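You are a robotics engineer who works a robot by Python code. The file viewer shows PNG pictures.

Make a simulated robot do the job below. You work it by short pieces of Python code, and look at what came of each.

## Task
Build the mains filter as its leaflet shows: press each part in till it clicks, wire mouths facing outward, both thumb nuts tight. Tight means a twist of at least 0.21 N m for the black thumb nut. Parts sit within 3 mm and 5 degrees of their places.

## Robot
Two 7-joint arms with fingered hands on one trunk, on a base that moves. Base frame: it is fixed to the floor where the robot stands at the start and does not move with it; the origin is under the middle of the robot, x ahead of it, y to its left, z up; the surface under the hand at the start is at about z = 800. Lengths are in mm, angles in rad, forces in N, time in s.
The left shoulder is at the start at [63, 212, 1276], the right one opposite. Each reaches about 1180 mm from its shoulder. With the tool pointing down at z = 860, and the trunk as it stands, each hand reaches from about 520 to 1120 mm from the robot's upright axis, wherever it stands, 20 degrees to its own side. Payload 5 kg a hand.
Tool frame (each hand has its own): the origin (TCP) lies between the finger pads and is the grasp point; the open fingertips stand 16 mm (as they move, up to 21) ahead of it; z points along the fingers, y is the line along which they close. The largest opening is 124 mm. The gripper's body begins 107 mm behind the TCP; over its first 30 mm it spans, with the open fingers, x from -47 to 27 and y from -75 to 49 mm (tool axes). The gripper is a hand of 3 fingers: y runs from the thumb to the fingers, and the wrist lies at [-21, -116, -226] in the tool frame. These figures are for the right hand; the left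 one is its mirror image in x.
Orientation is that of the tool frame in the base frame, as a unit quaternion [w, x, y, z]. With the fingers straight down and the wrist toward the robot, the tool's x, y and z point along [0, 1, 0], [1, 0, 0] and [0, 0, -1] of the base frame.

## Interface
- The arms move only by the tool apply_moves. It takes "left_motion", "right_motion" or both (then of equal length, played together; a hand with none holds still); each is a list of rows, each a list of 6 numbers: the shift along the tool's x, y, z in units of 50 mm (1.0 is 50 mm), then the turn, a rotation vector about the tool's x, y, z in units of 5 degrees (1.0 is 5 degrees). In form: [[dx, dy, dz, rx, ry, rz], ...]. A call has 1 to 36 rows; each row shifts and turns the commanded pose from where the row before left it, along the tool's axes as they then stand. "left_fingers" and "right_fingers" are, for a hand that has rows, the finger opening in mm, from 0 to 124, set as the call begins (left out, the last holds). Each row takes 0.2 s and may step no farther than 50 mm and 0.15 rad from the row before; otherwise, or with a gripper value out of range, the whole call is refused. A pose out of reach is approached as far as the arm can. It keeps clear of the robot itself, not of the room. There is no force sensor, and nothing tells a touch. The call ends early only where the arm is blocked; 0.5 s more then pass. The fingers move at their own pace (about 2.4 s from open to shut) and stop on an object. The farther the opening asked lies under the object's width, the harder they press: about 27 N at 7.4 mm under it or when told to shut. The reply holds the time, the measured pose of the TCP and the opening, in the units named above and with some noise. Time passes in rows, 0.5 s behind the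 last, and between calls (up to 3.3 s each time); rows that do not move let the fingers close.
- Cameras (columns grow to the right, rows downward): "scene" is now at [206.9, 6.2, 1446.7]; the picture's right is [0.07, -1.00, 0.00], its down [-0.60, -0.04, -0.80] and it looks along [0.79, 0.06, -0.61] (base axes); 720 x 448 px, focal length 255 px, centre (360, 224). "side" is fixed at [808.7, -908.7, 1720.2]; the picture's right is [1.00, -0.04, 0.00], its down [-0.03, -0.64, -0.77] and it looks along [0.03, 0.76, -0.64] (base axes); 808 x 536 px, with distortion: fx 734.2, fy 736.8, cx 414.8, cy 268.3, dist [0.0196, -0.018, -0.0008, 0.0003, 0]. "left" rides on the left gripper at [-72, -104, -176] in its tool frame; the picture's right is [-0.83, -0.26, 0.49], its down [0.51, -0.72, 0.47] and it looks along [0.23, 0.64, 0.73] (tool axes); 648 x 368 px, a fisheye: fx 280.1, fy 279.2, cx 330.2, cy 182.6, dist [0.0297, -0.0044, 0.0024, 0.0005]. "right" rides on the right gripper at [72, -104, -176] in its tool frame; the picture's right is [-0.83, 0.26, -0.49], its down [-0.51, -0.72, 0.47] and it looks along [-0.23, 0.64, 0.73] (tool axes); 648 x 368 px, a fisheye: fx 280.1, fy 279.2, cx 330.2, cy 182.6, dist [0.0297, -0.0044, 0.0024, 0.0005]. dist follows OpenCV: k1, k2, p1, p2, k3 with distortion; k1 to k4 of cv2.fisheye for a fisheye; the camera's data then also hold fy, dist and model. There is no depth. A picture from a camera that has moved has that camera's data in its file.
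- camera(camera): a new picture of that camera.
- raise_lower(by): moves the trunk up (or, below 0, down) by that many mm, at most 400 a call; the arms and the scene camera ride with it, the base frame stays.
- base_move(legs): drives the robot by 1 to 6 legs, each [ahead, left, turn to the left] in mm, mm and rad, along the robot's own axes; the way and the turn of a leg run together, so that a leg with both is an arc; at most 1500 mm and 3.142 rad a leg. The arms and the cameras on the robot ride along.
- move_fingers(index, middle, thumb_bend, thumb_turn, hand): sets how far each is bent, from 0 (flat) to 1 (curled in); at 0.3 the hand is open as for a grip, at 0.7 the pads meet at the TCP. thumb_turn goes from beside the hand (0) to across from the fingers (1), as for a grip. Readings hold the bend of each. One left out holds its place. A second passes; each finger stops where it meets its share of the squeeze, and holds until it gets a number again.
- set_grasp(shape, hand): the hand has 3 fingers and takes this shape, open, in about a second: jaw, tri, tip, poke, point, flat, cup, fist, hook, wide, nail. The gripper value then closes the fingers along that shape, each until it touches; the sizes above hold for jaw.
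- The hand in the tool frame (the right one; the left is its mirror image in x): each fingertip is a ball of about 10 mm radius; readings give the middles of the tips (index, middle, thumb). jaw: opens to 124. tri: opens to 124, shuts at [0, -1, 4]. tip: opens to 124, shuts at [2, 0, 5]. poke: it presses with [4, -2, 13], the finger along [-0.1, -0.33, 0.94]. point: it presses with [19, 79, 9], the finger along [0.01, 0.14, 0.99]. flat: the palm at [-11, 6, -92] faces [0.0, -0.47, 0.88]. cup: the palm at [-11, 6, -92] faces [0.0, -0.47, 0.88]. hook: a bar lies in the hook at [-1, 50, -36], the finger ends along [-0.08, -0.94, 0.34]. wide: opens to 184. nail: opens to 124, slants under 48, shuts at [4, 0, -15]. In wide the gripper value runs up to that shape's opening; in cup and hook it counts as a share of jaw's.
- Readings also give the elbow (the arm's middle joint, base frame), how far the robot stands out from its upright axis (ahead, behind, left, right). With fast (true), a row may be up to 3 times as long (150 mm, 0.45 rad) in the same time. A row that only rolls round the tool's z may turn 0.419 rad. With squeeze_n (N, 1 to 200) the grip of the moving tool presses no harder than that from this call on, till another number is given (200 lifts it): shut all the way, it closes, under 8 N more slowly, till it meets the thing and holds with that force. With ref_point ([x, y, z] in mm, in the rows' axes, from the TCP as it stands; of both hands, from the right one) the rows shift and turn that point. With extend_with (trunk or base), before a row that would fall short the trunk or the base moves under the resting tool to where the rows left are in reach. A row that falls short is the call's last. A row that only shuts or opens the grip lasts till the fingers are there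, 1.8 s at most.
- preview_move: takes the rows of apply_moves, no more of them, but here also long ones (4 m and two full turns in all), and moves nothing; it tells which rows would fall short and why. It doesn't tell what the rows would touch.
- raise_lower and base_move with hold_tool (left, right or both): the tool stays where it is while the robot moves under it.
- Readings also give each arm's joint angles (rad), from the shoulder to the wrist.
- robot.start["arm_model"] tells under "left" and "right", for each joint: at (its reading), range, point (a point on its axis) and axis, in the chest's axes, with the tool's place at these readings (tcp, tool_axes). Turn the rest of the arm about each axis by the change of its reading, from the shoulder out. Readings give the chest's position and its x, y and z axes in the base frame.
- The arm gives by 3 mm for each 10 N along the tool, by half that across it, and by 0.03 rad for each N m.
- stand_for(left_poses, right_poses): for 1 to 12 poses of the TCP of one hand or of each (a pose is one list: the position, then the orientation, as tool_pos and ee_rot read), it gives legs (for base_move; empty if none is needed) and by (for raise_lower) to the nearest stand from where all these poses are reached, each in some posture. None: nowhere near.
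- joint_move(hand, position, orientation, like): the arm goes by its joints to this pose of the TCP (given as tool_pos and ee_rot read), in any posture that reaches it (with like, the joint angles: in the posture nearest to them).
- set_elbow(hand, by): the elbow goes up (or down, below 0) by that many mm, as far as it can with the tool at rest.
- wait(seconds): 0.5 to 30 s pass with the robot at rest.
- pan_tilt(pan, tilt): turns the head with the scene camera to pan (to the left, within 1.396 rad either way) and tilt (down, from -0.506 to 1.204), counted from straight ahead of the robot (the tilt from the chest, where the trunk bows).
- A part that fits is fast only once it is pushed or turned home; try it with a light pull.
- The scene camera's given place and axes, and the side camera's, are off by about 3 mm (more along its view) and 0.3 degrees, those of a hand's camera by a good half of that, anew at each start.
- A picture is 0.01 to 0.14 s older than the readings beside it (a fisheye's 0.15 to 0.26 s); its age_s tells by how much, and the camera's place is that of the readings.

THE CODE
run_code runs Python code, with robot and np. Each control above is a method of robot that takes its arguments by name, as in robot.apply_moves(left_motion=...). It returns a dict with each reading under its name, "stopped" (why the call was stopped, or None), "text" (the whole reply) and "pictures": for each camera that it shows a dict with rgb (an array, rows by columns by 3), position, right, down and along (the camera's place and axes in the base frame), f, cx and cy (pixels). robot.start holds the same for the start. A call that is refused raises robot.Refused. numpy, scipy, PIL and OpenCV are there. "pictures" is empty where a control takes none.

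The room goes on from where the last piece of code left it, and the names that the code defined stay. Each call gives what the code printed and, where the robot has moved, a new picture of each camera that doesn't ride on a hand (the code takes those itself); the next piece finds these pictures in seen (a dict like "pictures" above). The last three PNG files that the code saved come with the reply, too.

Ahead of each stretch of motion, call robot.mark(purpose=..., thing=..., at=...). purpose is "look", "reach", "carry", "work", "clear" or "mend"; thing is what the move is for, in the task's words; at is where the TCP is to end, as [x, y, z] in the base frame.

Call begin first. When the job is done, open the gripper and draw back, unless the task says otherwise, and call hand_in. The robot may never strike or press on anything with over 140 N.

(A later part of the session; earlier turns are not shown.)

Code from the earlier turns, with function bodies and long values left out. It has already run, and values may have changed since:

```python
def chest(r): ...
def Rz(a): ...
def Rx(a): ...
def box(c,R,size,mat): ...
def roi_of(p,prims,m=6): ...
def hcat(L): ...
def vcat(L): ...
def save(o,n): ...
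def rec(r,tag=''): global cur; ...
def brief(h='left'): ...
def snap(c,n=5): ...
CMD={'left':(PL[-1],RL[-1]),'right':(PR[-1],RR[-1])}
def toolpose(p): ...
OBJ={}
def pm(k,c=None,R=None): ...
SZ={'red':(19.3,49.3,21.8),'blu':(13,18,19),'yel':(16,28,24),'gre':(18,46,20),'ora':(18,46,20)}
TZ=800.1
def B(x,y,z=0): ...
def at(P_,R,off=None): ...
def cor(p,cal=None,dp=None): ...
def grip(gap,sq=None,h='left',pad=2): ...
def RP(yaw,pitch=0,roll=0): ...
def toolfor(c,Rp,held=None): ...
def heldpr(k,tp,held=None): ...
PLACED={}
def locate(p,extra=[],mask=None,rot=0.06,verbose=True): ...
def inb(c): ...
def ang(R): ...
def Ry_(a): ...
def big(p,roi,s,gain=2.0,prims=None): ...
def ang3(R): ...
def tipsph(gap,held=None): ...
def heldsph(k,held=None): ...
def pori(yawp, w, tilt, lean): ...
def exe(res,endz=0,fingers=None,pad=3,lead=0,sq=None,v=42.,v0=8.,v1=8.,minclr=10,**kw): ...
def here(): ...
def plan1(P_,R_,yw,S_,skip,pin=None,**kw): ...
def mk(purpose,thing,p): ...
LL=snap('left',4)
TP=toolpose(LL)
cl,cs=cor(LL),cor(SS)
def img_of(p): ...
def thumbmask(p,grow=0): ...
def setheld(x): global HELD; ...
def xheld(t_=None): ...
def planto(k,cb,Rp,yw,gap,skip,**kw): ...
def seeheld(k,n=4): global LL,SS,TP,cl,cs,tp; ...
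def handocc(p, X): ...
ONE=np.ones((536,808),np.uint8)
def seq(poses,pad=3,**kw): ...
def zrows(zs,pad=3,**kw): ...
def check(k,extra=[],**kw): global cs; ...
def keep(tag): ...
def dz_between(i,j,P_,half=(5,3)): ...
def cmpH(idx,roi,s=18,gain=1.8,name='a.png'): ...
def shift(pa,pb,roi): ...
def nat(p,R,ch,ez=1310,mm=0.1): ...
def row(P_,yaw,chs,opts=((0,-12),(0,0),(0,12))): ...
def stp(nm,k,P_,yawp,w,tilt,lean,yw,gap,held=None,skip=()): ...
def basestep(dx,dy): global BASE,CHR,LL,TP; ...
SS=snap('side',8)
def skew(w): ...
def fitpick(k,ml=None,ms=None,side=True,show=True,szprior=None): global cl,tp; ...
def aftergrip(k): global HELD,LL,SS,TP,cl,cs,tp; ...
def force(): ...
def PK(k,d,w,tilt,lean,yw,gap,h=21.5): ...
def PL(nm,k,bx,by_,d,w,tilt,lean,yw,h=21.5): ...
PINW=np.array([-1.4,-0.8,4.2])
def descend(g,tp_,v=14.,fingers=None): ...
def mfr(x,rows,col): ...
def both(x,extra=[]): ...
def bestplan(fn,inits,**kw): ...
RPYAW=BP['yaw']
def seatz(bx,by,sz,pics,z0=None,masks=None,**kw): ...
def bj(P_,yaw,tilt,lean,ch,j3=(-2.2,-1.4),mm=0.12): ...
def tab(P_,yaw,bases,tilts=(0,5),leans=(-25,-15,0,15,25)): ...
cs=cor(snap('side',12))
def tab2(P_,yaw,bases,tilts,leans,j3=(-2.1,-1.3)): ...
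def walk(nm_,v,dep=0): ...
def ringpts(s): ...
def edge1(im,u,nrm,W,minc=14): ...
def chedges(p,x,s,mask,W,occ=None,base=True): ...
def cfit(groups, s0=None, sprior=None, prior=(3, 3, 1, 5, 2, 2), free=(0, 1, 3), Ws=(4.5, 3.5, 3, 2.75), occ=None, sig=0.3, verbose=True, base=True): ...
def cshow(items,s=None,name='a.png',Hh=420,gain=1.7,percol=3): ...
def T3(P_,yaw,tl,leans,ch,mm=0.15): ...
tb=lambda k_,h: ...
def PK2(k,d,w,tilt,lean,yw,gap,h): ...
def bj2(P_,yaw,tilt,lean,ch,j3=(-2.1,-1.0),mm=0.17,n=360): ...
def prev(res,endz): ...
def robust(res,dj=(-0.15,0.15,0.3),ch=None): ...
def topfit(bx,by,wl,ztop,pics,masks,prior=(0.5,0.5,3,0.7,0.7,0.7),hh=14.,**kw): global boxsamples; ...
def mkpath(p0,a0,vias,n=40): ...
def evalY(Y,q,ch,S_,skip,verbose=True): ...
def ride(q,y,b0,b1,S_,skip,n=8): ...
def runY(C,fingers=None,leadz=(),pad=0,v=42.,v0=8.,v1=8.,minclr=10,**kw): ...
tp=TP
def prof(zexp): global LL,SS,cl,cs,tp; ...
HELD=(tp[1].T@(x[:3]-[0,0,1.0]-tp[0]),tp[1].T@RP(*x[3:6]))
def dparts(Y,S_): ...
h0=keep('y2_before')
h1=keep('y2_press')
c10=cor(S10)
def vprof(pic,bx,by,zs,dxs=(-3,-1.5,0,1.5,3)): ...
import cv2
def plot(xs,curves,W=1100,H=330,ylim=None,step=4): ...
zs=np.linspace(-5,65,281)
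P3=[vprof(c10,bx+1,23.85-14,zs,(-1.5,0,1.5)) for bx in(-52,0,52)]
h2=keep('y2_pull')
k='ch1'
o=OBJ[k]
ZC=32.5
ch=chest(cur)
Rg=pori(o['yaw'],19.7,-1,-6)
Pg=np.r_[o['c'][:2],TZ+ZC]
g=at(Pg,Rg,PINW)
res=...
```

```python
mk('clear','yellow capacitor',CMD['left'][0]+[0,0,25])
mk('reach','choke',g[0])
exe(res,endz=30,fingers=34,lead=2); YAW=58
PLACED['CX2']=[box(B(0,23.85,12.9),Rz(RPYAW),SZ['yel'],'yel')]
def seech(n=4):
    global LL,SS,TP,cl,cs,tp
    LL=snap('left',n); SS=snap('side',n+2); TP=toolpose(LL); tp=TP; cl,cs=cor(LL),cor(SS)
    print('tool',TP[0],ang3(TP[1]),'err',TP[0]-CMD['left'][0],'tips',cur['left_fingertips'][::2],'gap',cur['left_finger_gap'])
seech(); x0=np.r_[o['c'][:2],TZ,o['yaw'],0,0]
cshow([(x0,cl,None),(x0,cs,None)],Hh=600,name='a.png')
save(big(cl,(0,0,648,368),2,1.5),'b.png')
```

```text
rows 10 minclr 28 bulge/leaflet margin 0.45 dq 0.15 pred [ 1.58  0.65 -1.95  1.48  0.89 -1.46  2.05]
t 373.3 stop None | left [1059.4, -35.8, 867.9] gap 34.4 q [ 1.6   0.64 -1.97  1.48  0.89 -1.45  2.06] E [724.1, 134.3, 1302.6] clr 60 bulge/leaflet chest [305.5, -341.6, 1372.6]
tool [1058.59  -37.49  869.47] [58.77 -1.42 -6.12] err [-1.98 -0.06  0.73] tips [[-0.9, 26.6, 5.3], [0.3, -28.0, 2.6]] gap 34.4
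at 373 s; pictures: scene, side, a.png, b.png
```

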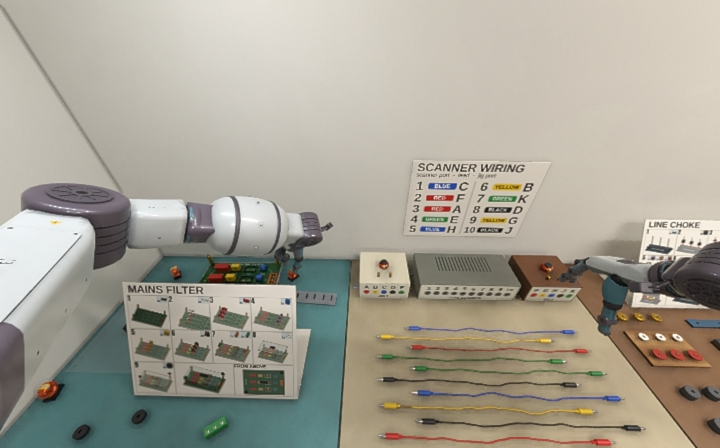

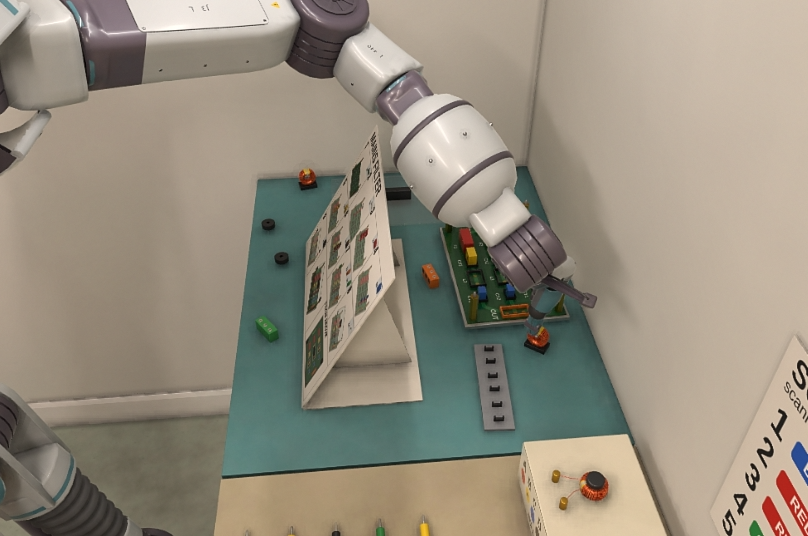

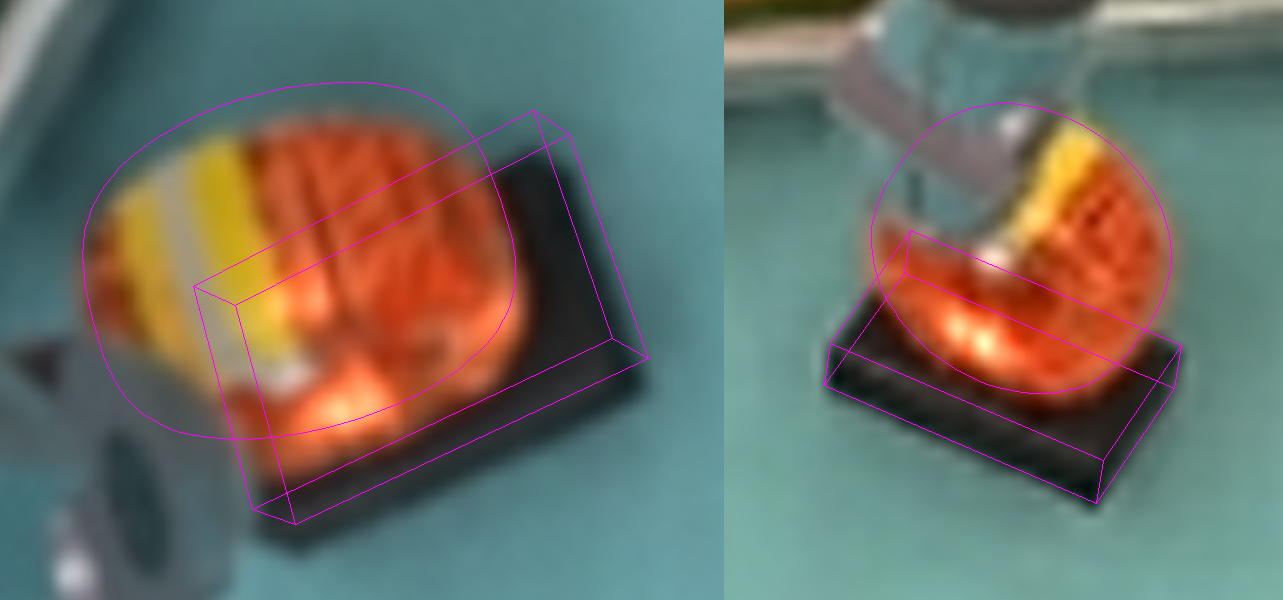

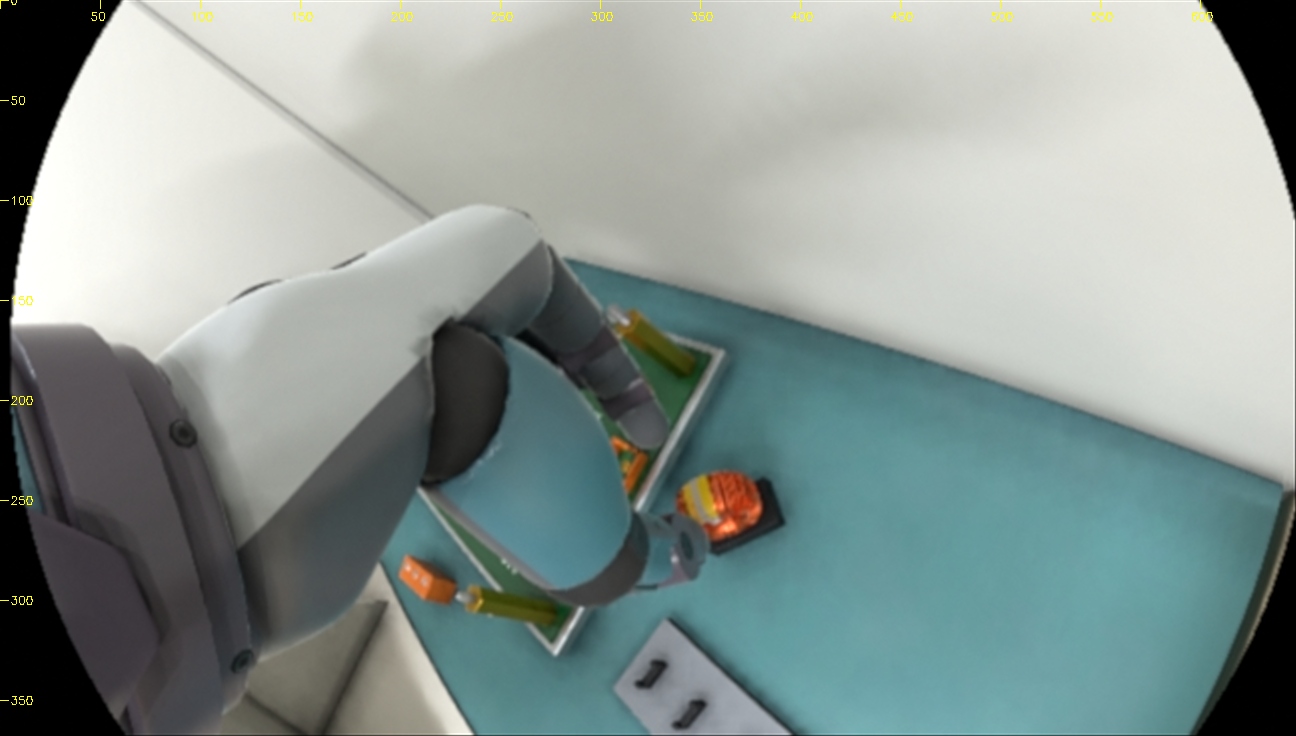

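```python
L16=snap('left',12); c16=cor(L16)
save(big(c16,(330,226,398,284),14,1.3),'b.png')
ml=thumbmask(LL)
Xs,s_,E,sd=cfit([(x0,[cs],[ONE])],occ=handocc); xs=Xs[0]; Es=E[0][0]
Xh,s_,E,sd=cfit([(xs+[0,0,0,0,0,0],[c16],[ml])],free=(0,1,2,3),prior=(3,3,1.2,5,1,1),Ws=(6,4.5,3.5,3,2.75)); xh=Xh[0]
Xh2,s2,E2,sd=cfit([(xh,[c16],[ml])],free=(0,1,2,3),prior=(3,3,1.2,5,1,1),sprior=[1,1,1,1,1,1,0.5])
cshow([(xh,c16,E[0][0]),(xs,cs,Es)],Hh=600)
```

```text
cfit [1060.74  -39.55  801.9    55.51    0.      0.  ] d [-0.3  -1.04  0.    0.3   0.    0.  ] sd [0.24 0.29 1.69] [(32, 21)]
cfit [1058.49  -41.1   802.39   55.02    0.      0.  ] d [-2.25 -1.55  0.49 -0.5   0.    0.  ] sd [0.11 0.45 0.82 0.5 ] [(62, 44)]
cfit [1058.53  -41.1   802.39   55.01    0.      0.  ] d [ 0.05 -0.    0.01 -0.01  0.    0.  ] sd [0.23 0.71 1.13 0.53] [(63, 44)]
shape [23.6  37.47  7.67 18.69 19.4  24.94  2.73] [0.47 0.61 0.82 0.3  0.6  0.51 0.35]
at 373 s; pictures: b.png, a.png
```

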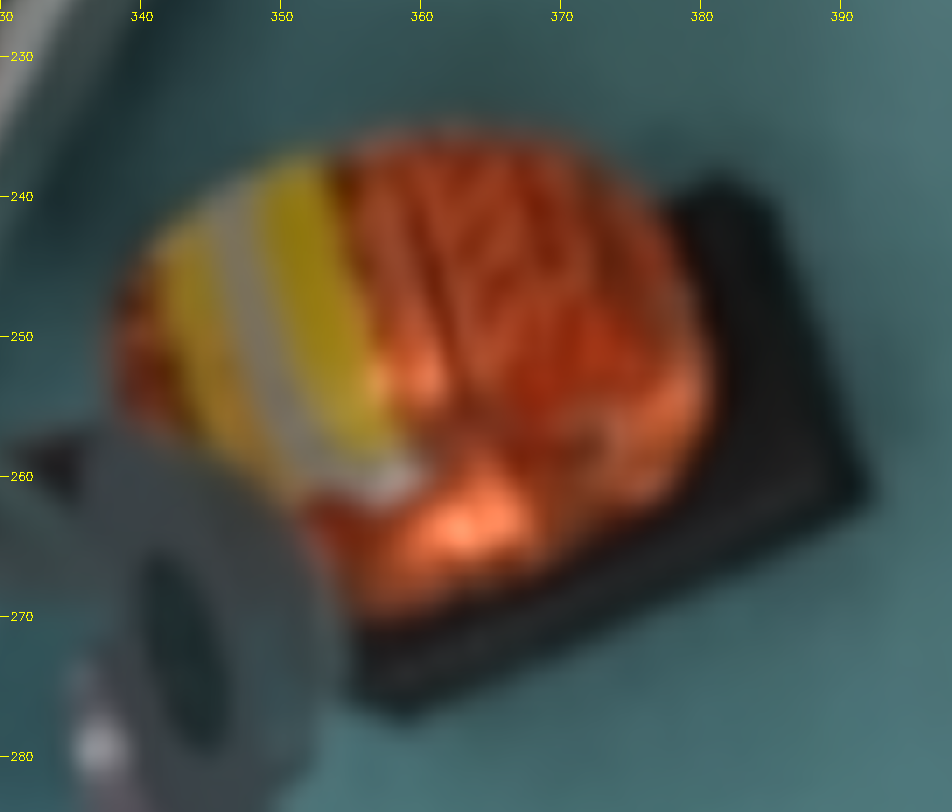

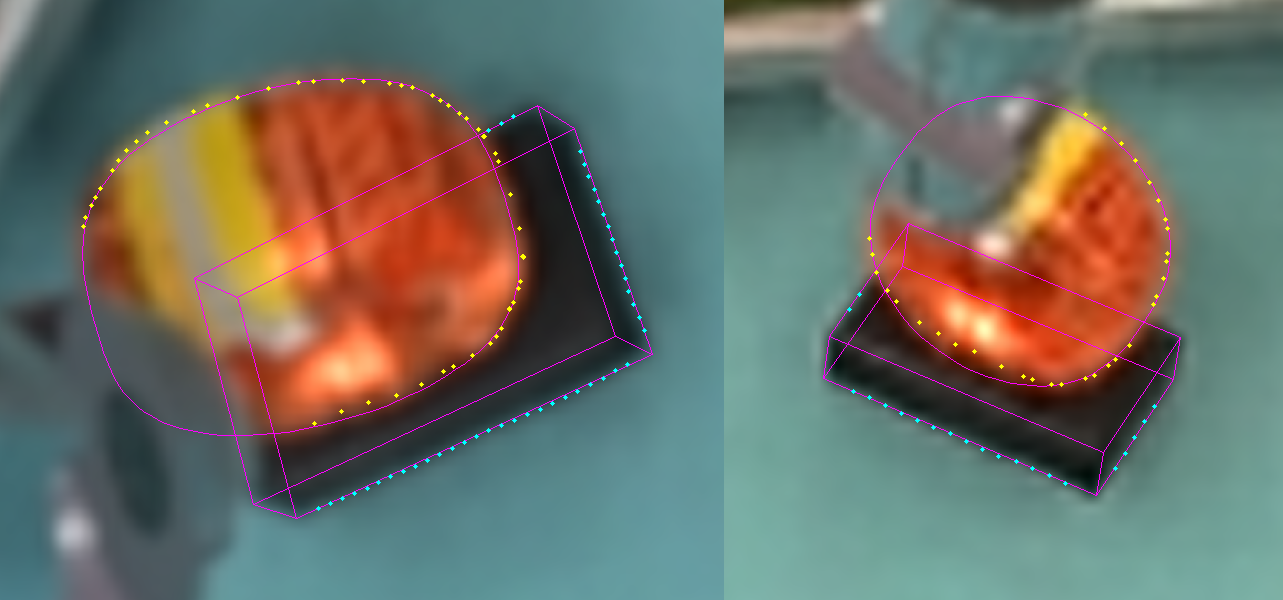

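```python
CHS=np.array([23.55,37.6,7.75,18.5,19.5,24.9,2.8])
_pm0=pm; _hs0=heldsph
def pm(k,c=None,R=None):
    if k[:2]!='ch': return _pm0(k,c,R)
    if c is None: c=OBJ[k]['c']; R=Rz(OBJ[k]['yaw'])
    return [box(c+R@[0,0,3.9],R,(23.5,37.6,7.8),'k'),box(c+R@[0,0,25],R,(19.5,35,36),'k')]
def heldsph(k,held=None):
    if k[:2]!='ch': return _hs0(k,held)
    t,Rh=held or HELD; return [(*(t+Rh@[0,0,25]),20)]+[(*(t+Rh@[a*5,b*12,7]),9.5) for a in(-1,1) for b in(-1,1)]
def fitch(k,ml=None,ms=None,side=True):
    global tp,xs,xh
    o=OBJ[k]; x0=np.r_[o['c'][:2],TZ,o['yaw'],0,0]; ml=thumbmask(LL) if ml is None else ml
    if side: Xs,_,E,sds=cfit([(x0,[cs],[ONE if ms is None else ms])],occ=handocc); xs=Xs[0]; Es=E[0][0]
    else: xs,Es,sds=x0,None,[1,1,2.]
    Xh,_,E,sdh=cfit([(xs,[cl],[ml])],free=(0,1,2,3),prior=(3,3,1.0,5,1,1),Ws=(6,4.5,3.5,3,2.75)); xh=Xh[0]
    cshow([(xh,cl,E[0][0]),(xs,cs,Es)],Hh=560); w=1/np.array([sds[2],sdh[3]])**2; d=xs[:3]-xh[:3]
    tp=(TP[0]+d,TP[1]); o['c']=xs[:3].copy(); o['yaw']=w@[xs[3],xh[3]]/w.sum(); print('tool corr',d,'yaw',o['yaw'])
def measch(prior=(1.5,1.5,1.5,3,3,3),upd=True,ml=None,ms=None,pics=None,show=True,**kw):
    pics=pics or [cl,cs]; mm=[(thumbmask(LL) if ml is None else ml) if p['cam']!='side' else (ONE if ms is None else ms) for p in pics]
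    X,_,E,sd=cfit([(xheld(),pics,mm)],free=(0,1,2,3,4,5),prior=prior,occ=handocc,**kw); x=X[0]
    if upd: setheld(x)
    else: print('board',inb(x[:3]),ang(RP(*x[3:6])))
    if show: cshow([(x,p,e) for p,e in zip(pics,E[0])],Hh=560)
    return x
fitch(k)
Rg=pori(o['yaw'],19.5,-1,-6); Pg=np.r_[o['c'][:2],TZ+ZC]; g=at(Pg,Rg,PINW); print(g[0]-tp[0],ang3(Rg))
descend(g,tp); grip(0,sq=14,pad=2); brief()
aftergrip(k); x=measch()
```

```text
cfit [1060.7   -39.5   801.9    55.38    0.      0.  ] d [-0.33 -0.99  0.    0.17  0.    0.  ] sd [0.25 0.28 1.68] [(32, 21)]
cfit [1058.51  -40.95  802.11   55.02    0.      0.  ] d [-2.2  -1.44  0.2  -0.36  0.    0.  ] sd [0.1  0.42 0.74 0.49] [(61, 44)]
tool corr [ 2.2   1.44 -0.2 ] yaw 55.04761210792957
[ -0.54  -2.37 -30.52] [58.64 -1.38 -5.93]
t 376.4 stop None | left [1059.6, -37.4, 838.4] gap 12.8 q [ 1.55  0.62 -1.97  1.44  0.87 -1.43  2.07] E [723.2, 125.0, 1282.7] clr 42 bulge/leaflet chest [305.6, -341.5, 1372.6]
tool [1062.3   -37.7   838.91] [58.72 -1.55 -6.05] vs goal [2.05 0.71 0.17] tips [[-3.0, 13.4, 5.5], [-0.5, -19.7, 3.3]] 12.8
cfit [1062.14  -37.01  799.47   53.95   -0.51   -1.72] d [ 1.44  2.5  -2.43 -1.1  -0.51 -1.72] sd [0.17 0.51 0.74 0.82 0.6  0.68] [(49, 35), (16, 19)]
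held [-3.67 -0.56 39.27] board [  22.39 -195.33  -16.03] [48.74 -0.51 -1.72]
at 376 s; pictures: scene, side, a.png
```

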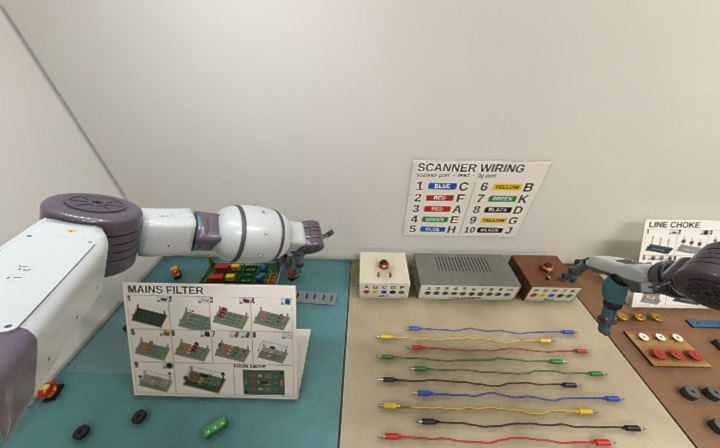

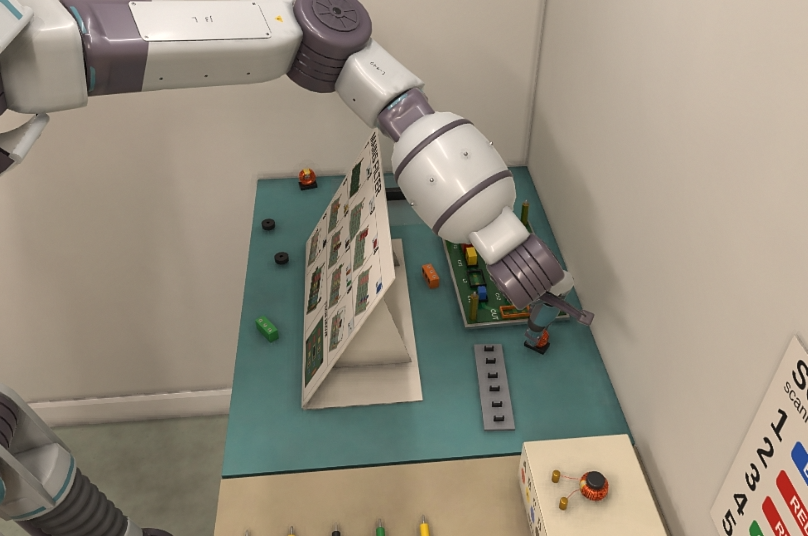

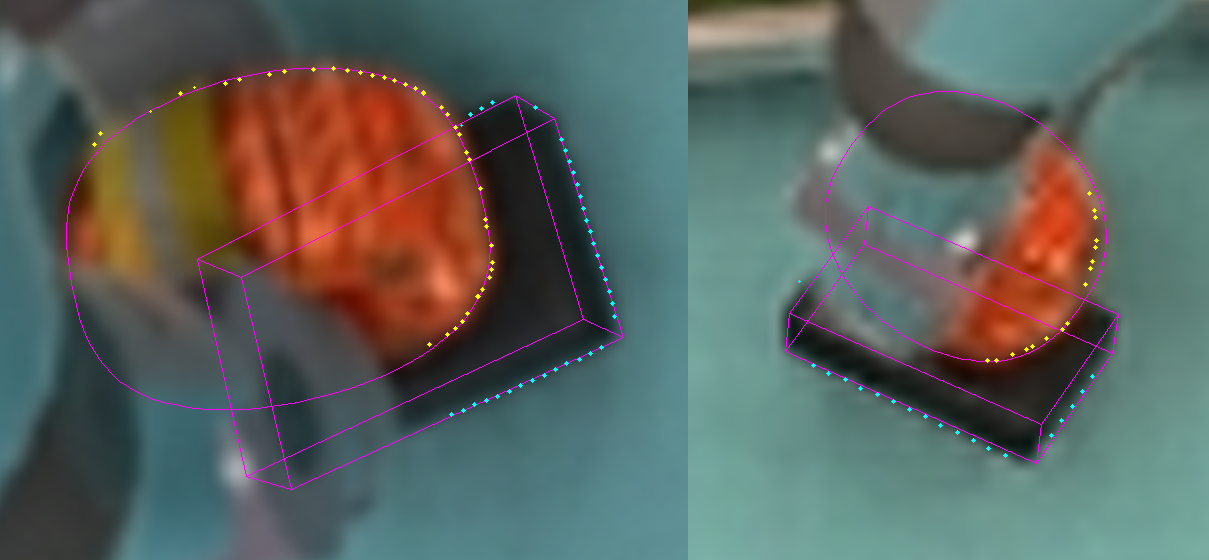

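```python
HELD=(tp[1].T@(o['c']+[1.5,0.7,0]-tp[0]),tp[1].T@Rz(o['yaw']))
x=measch(prior=(3,3,0.8,3,2,2),pics=[cl])
res=bestplan(lambda **kw:planto(k,B(0,-28,0),Rz(RPYAW),9,14,('ch1',),up=(20,36),gens=35,ldes=20,**kw),[None,np.r_[20,20,0,0,30,0,0,0,0,0,30,0,0,0]])
robust(res)
```

```text
cfit [1062.39  -38.22  801.86   53.41   -0.08   -2.47] d [ 0.19  0.58 -0.04 -1.64 -0.08 -2.47] sd [0.18 0.48 0.75 0.88 0.61 0.68] [(49, 35)]
held [-4.25 -1.41 36.78] board [  22.52 -196.57  -13.65] [48.21 -0.08 -2.47]
hand [1026.59  128.12  852.5 ] [10.51  0.9  -6.35]
cost 384 len 241 zmax 897 | clr min 23 end 23 low 15 | margin 0.45 J6max -0.70 | qend [ 1.67  1.04 -2.12  1.58  0.72 -0.7   1.27]
hand [1026.59  128.12  852.5 ] [10.51  0.9  -6.35]
cost 384 len 241 zmax 897 | clr min 22 end 22 low 15 | margin 0.46 J6max -0.71 | qend [ 1.66  1.04 -2.11  1.58  0.72 -0.71  1.26]
[[1060.  -40.  838.   59.   -1.   -6.]
 [1058.  -29.  869.   56.   -1.   -6.]
 [1053.    5.  883.   46.   -1.   -6.]
 [1048.   39.  893.   36.   -0.   -6.]
 [1045.   56.  896.   31.    0.   -6.]
 [1043.   64.  896.   29.    0.   -6.]
 [1039.   78.  896.   25.    1.   -6.]
 [1032.  103.  897.   18.    1.   -6.]
 [1027.  125.  894.   12.    1.   -6.]]
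c [42. 55. 56. 57. 58. 58. 58. 58. 58. 58. 58. 59. 59. 59. 59. 60. 60. 60. 60. 59. 59. 59. 59. 58. 58. 58. 58. 58. 58. 57. 57. 56. 55. 53. 51. 22.]
low [ -9.  11.  15.  19.  23.  26.  26.  22.  20.  21.  23.  26.  24.  22.  21.  21.  21.  21.  21.  21.  21.  20.  20.  20.  20.  21.  21.  21.  22.  22.  24.
  26.  26.  23.  21. -11.]
-0.15 [54. 62. 62. 62. 61. 61. 61. 60. 60. 60. 60. 60. 60. 60. 60. 60. 60. 60. 60. 61. 61. 61. 62. 62. 63. 64. 65. 65. 65. 63. 61. 60. 58. 57. 55. 30.]
0.15 [28. 39. 42. 43. 45. 46. 46. 47. 47. 47. 47. 48. 48. 48. 48. 49. 49. 49. 49. 48. 50. 50. 49. 49. 49. 49. 49. 48. 48. 48. 50. 49. 47. 46. 43. 15.]
0.3 [13. 24. 26. 28. 31. 32. 33. 33. 36. 36. 36. 36. 38. 38. 39. 39. 39. 39. 39. 39. 38. 40. 40. 39. 39. 39. 39. 41. 41. 41. 40. 40. 40. 38. 36.  6.]
at 376 s; pictures: a.png
```

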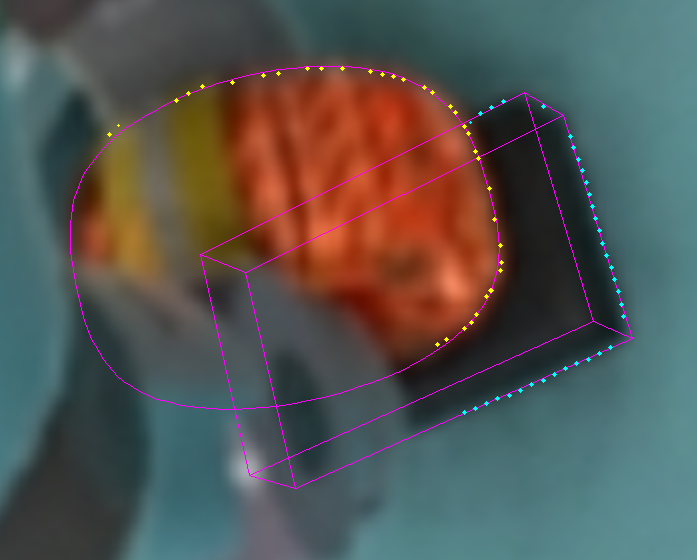

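```python
mk('carry','choke',res['p1'])
exe(res,endz=13); YAW=10
def checkc(upd=False,**kw):
    global cs
    seeheld(k); locate(SS,extra=heldpr(k,tp),verbose=False); cs=cor(SS); return measch(upd=upd,**kw)
x=checkc()
```

```text
rows 10 minclr 33 bulge/leaflet margin 0.46 dq 0.14 pred [ 1.68  1.05 -2.11  1.6   0.74 -0.72  1.24]
t 379.1 stop None | left [1024.8, 130.2, 864.2] gap 13.2 q [ 1.68  1.05 -2.11  1.6   0.73 -0.72  1.25] E [587.0, 271.7, 1337.8] clr 33 bulge/leaflet chest [305.7, -341.1, 1373.6]
dp [ 1.6   1.38  0.09  0.07 -0.02 -0.  ] n 14 rms 0.38 max 0.99
tool [1026.56  129.27  866.17] [10.44  0.88 -6.25] err [-0.03  1.15  0.67] [-0.07 -0.02  0.1 ] tips [[-3.0, 13.4, 5.5], [-0.5, -19.7, 3.3]] gap 13.2
part in board [  0.09 -26.91  13.67] ang [-0.07 -0.1  -0.03]
cfit [1024.64  128.56  829.66    4.85    1.49    0.12] d [-0.02 -0.13  0.49 -0.29  1.59  0.15] sd [0.55 0.51 0.85 1.66 0.96 1.02] [(52, 23), (32, 8)]
board [  0.06 -27.04  14.16] [-0.36  1.49  0.12]
at 379 s; pictures: scene, side, a.png
```

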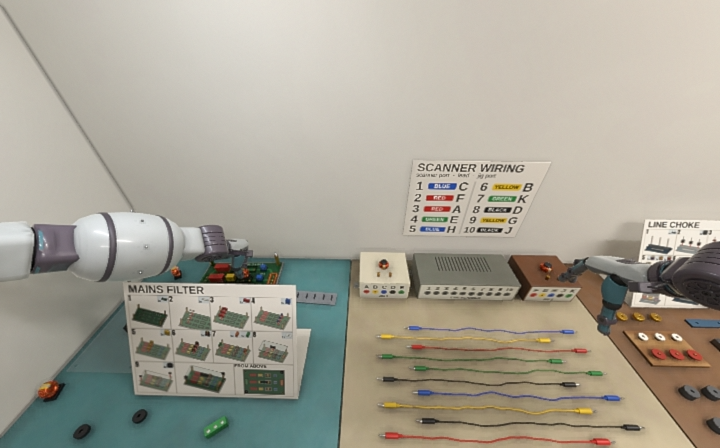

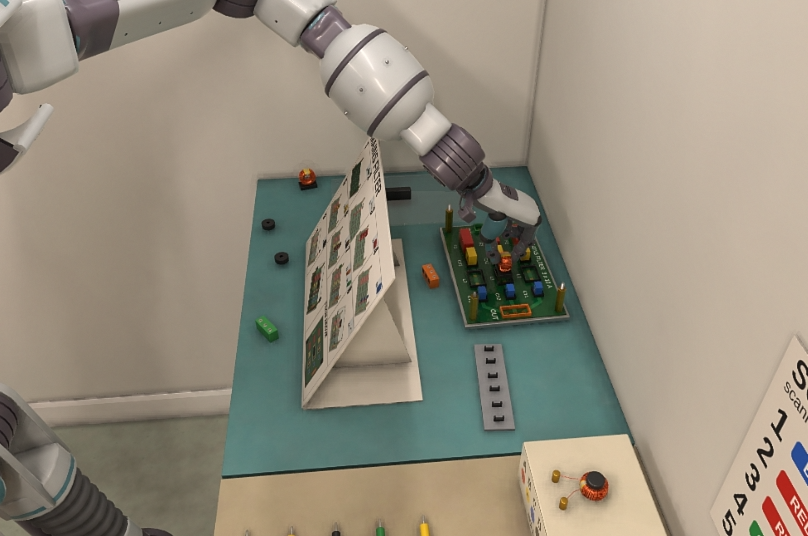

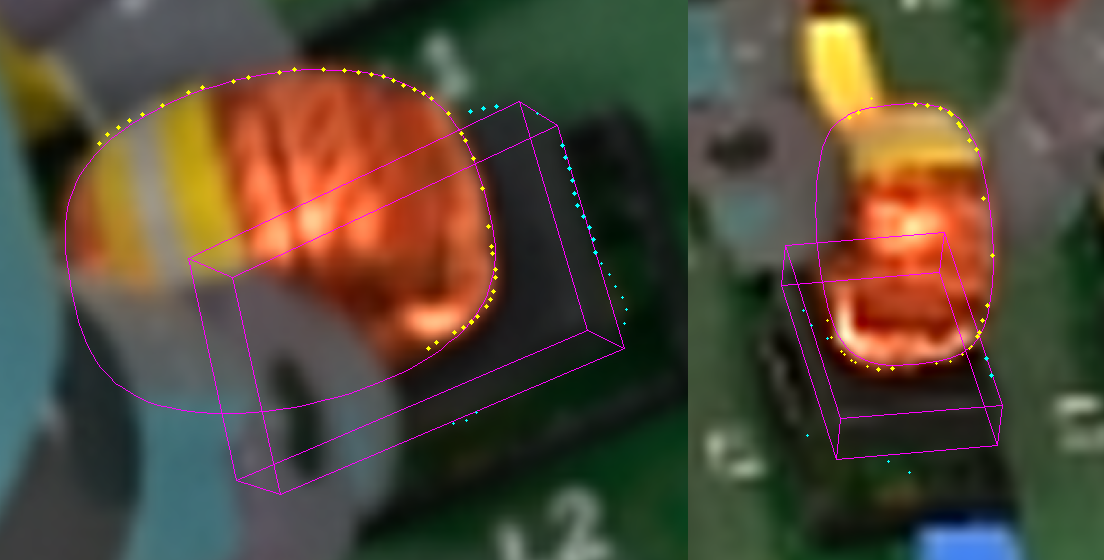

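```python
L16=snap('left',14); L16['dp']=LL['dp']; c16=cor(L16); S16=snap('side',14); S16['dp']=SS.get('dp',np.zeros(6)); s16=cor(S16)
xo=xheld(); fr=[box(B(0,-28,2.9),Rz(RPYAW),(28.5,42.5,5.8),'f')]
pb=[box(xo[:3]+RP(*xo[3:6])@[0,0,3.9],RP(*xo[3:6]),CHS[:3],'p')]
save(hcat([big(c16,(325,200,395,275),10,4.5),big(c16,(325,200,395,275),10,4.5,prims=pb+fr)]),'a.png')
save(hcat([big(s16,(490,255,522,290),20,4),big(s16,(490,255,522,290),20,4,prims=pb+fr)]),'b.png')
```

```text
at 379 s; pictures: a.png, b.png
```

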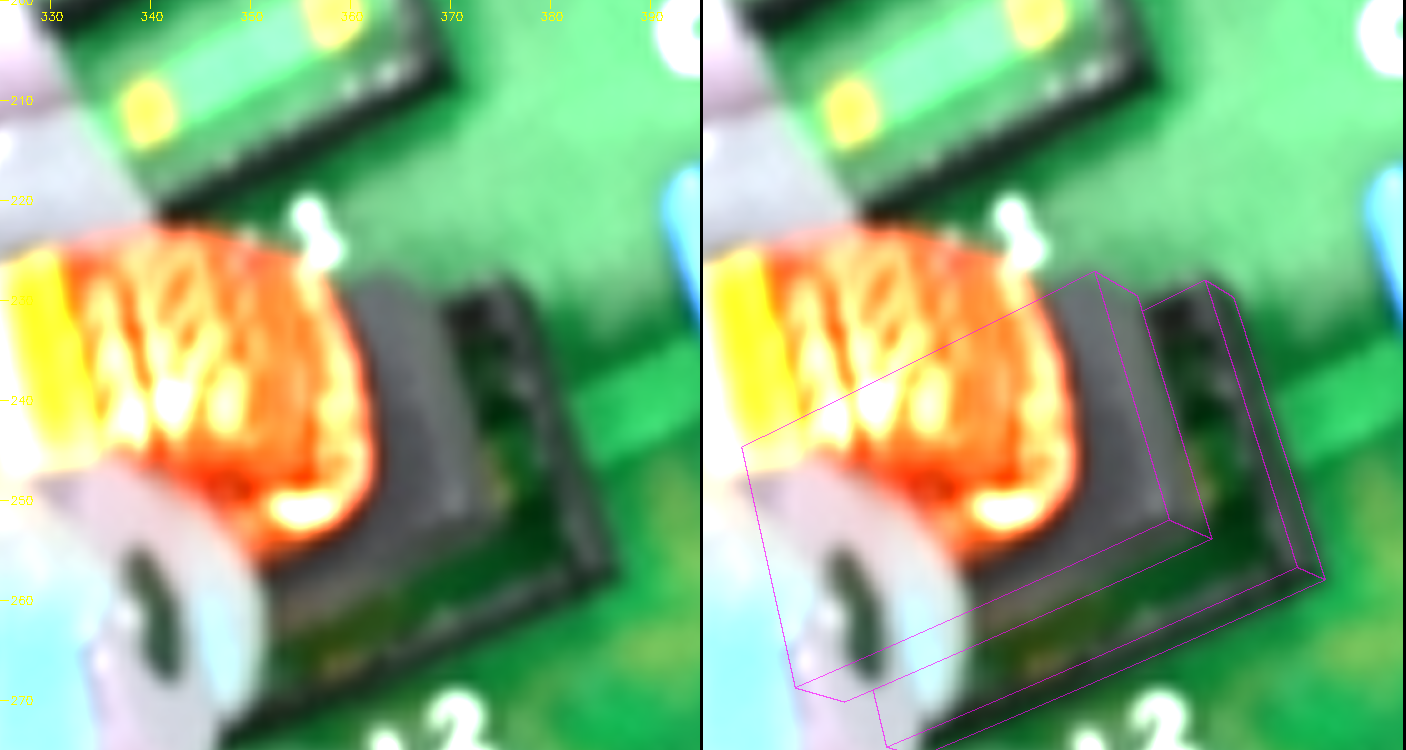

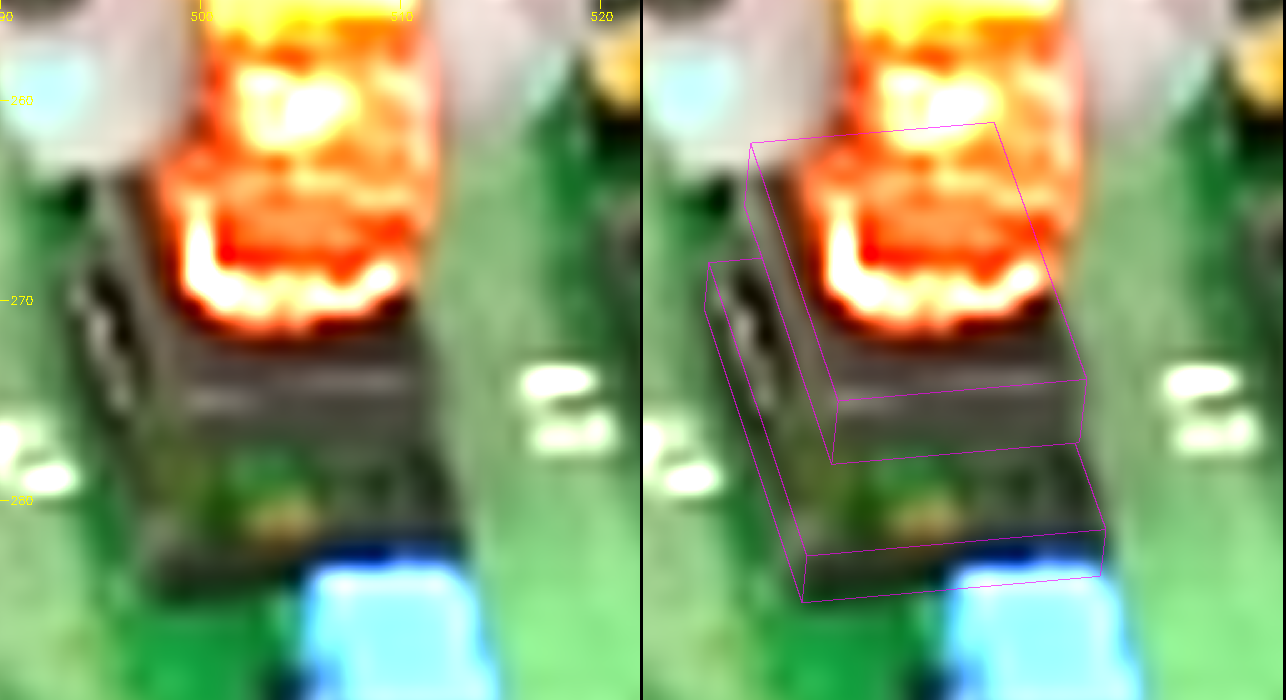

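```python
def seatc(bx,by,zb,roll=0,pitch=0,yaw=0): return toolfor(B(bx,by,zb),Rz(RPYAW+yaw)@Rx(pitch)@Ry_(roll))
def viewc(bx,by,x=None,n=8):
    x=xheld() if x is None else x; fr=[box(B(bx,by,2.9),Rz(RPYAW),(28.5,42.5,5.8),'f')]; R_=RP(*x[3:6])
    pb=[box(x[:3]+R_@[0,0,3.9],R_,CHS[:3],'p')]; ref=pb+fr+[box(x[:3]+R_@[0,0,25],R_,(19,30,30),'p')]
    rl=roi_of(cl,ref,5); rs=roi_of(cs,ref,4); s1=int(min(700/(rl[2]-rl[0]),520/(rl[3]-rl[1]))); s2=int(520/(rs[3]-rs[1]))
    save(vcat([hcat([big(cl,rl,s1,4),big(cl,rl,s1,4,prims=pb+fr)]),hcat([big(cs,rs,s2,3.5),big(cs,rs,s2,3.5,prims=pb+fr)])]),'b.png')
FREE=0.5
seq([seatc(0,-27.9,z_) for z_ in (10,7,4.8,3)]); brief()
x=checkc(base=False,prior=(1,1,1,1,1.5,1.5)); print('force',force()); viewc(0,-28)
```

```text
t 380.6 stop None | left [1026.3, 128.3, 854.4] gap 13.2 q [ 1.66  1.04 -2.11  1.58  0.72 -0.71  1.27] E [587.4, 269.7, 1332.5] clr 23 bulge/leaflet chest [306.0, -341.0, 1373.6]
dp [ 1.37  0.47 -0.59 -0.02 -0.02  0.1 ] n 14 rms 0.35 max 1.01
tool [1026.82  127.6   854.48] [10.6   0.97 -6.34] err [ 0.2   0.53 -0.35] [0.02 0.05 0.11] tips [[-3.0, 13.4, 5.5], [-0.5, -19.7, 3.3]] gap 13.2
part in board [  0.13 -28.55   1.98] ang [ 0.09 -0.02  0.07]
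cfit [1024.85  126.75  818.      4.98    0.24    0.51] d [ 0.01 -0.32  0.52 -0.31  0.26  0.44] sd [0.48 0.59 0.6  0.92 1.27 0.97] [(52, 0), (32, 0)]
board [  0.11 -28.87   2.5 ] [-0.22  0.24  0.51]
force -2.841828986604848
at 381 s; pictures: scene, side, a.png, b.png
```

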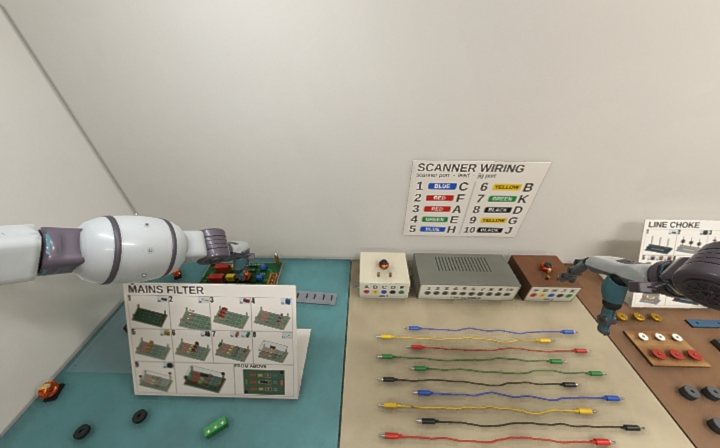

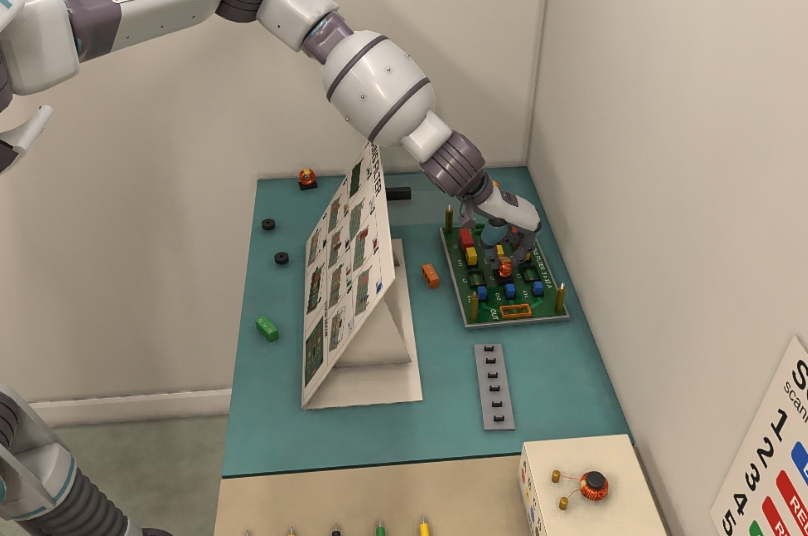

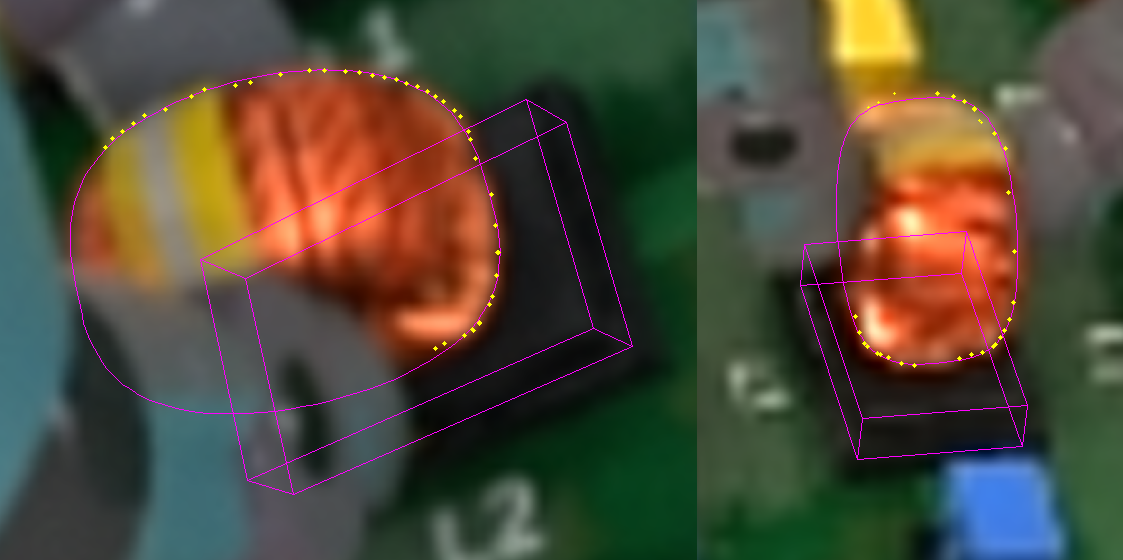

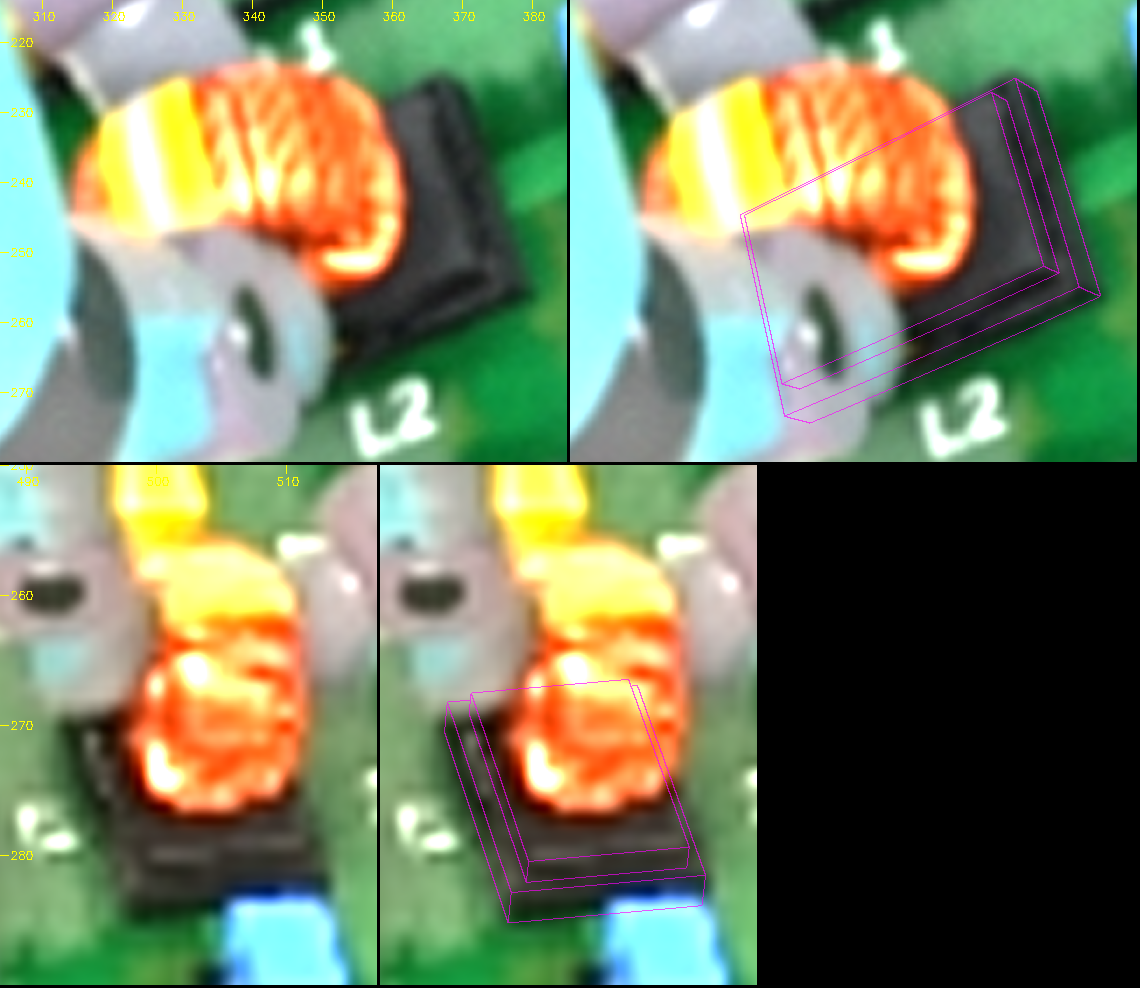

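```python
FREE=0.0; h0=keep('c1_mouth')
mk('work','choke',seatc(0,-28,0)[0])
seq([seatc(0,-28.1,z_) for z_ in (0,-2.5,-5,-7,-8.5)]); brief()
x=checkc(base=False,prior=(1,1,2,1,1.5,1.5)); print('force',force()); h1=keep('c1_press'); viewc(0,-28,x)
```

```text
t 382.3 stop None | left [1025.2, 130.2, 845.1] gap 13.4 q [ 1.66  1.03 -2.13  1.58  0.7  -0.69  1.29] E [594.8, 265.5, 1332.4] clr 17 bulge/leaflet chest [305.8, -340.7, 1373.5]
dp [ 0.47 -0.55 -0.56  0.01 -0.    0.09] n 14 rms 0.39 max 1.09
tool [1026.06  128.67  845.14] [10.61  0.81 -6.37] err [-0.34  1.18  0.79] [ 0.12 -0.04  0.1 ] tips [[-3.0, 11.0, 3.8], [-0.2, -18.0, 2.2]] gap 13.4
part in board [ -0.42 -27.39  -7.37] ang [ 0.1   0.02 -0.09]
cfit [1025.23  128.4   814.02    5.17   -0.11    0.75] d [ 1.04  0.23  5.88 -0.13 -0.14  0.84] sd [0.52 0.62 0.77 0.95 1.28 1.07] [(48, 0), (30, 0)]
board [  0.63 -27.26  -1.49] [-0.03 -0.11  0.75]
force 2.617748908089652
at 382 s; pictures: scene, side, a.png, b.png
```

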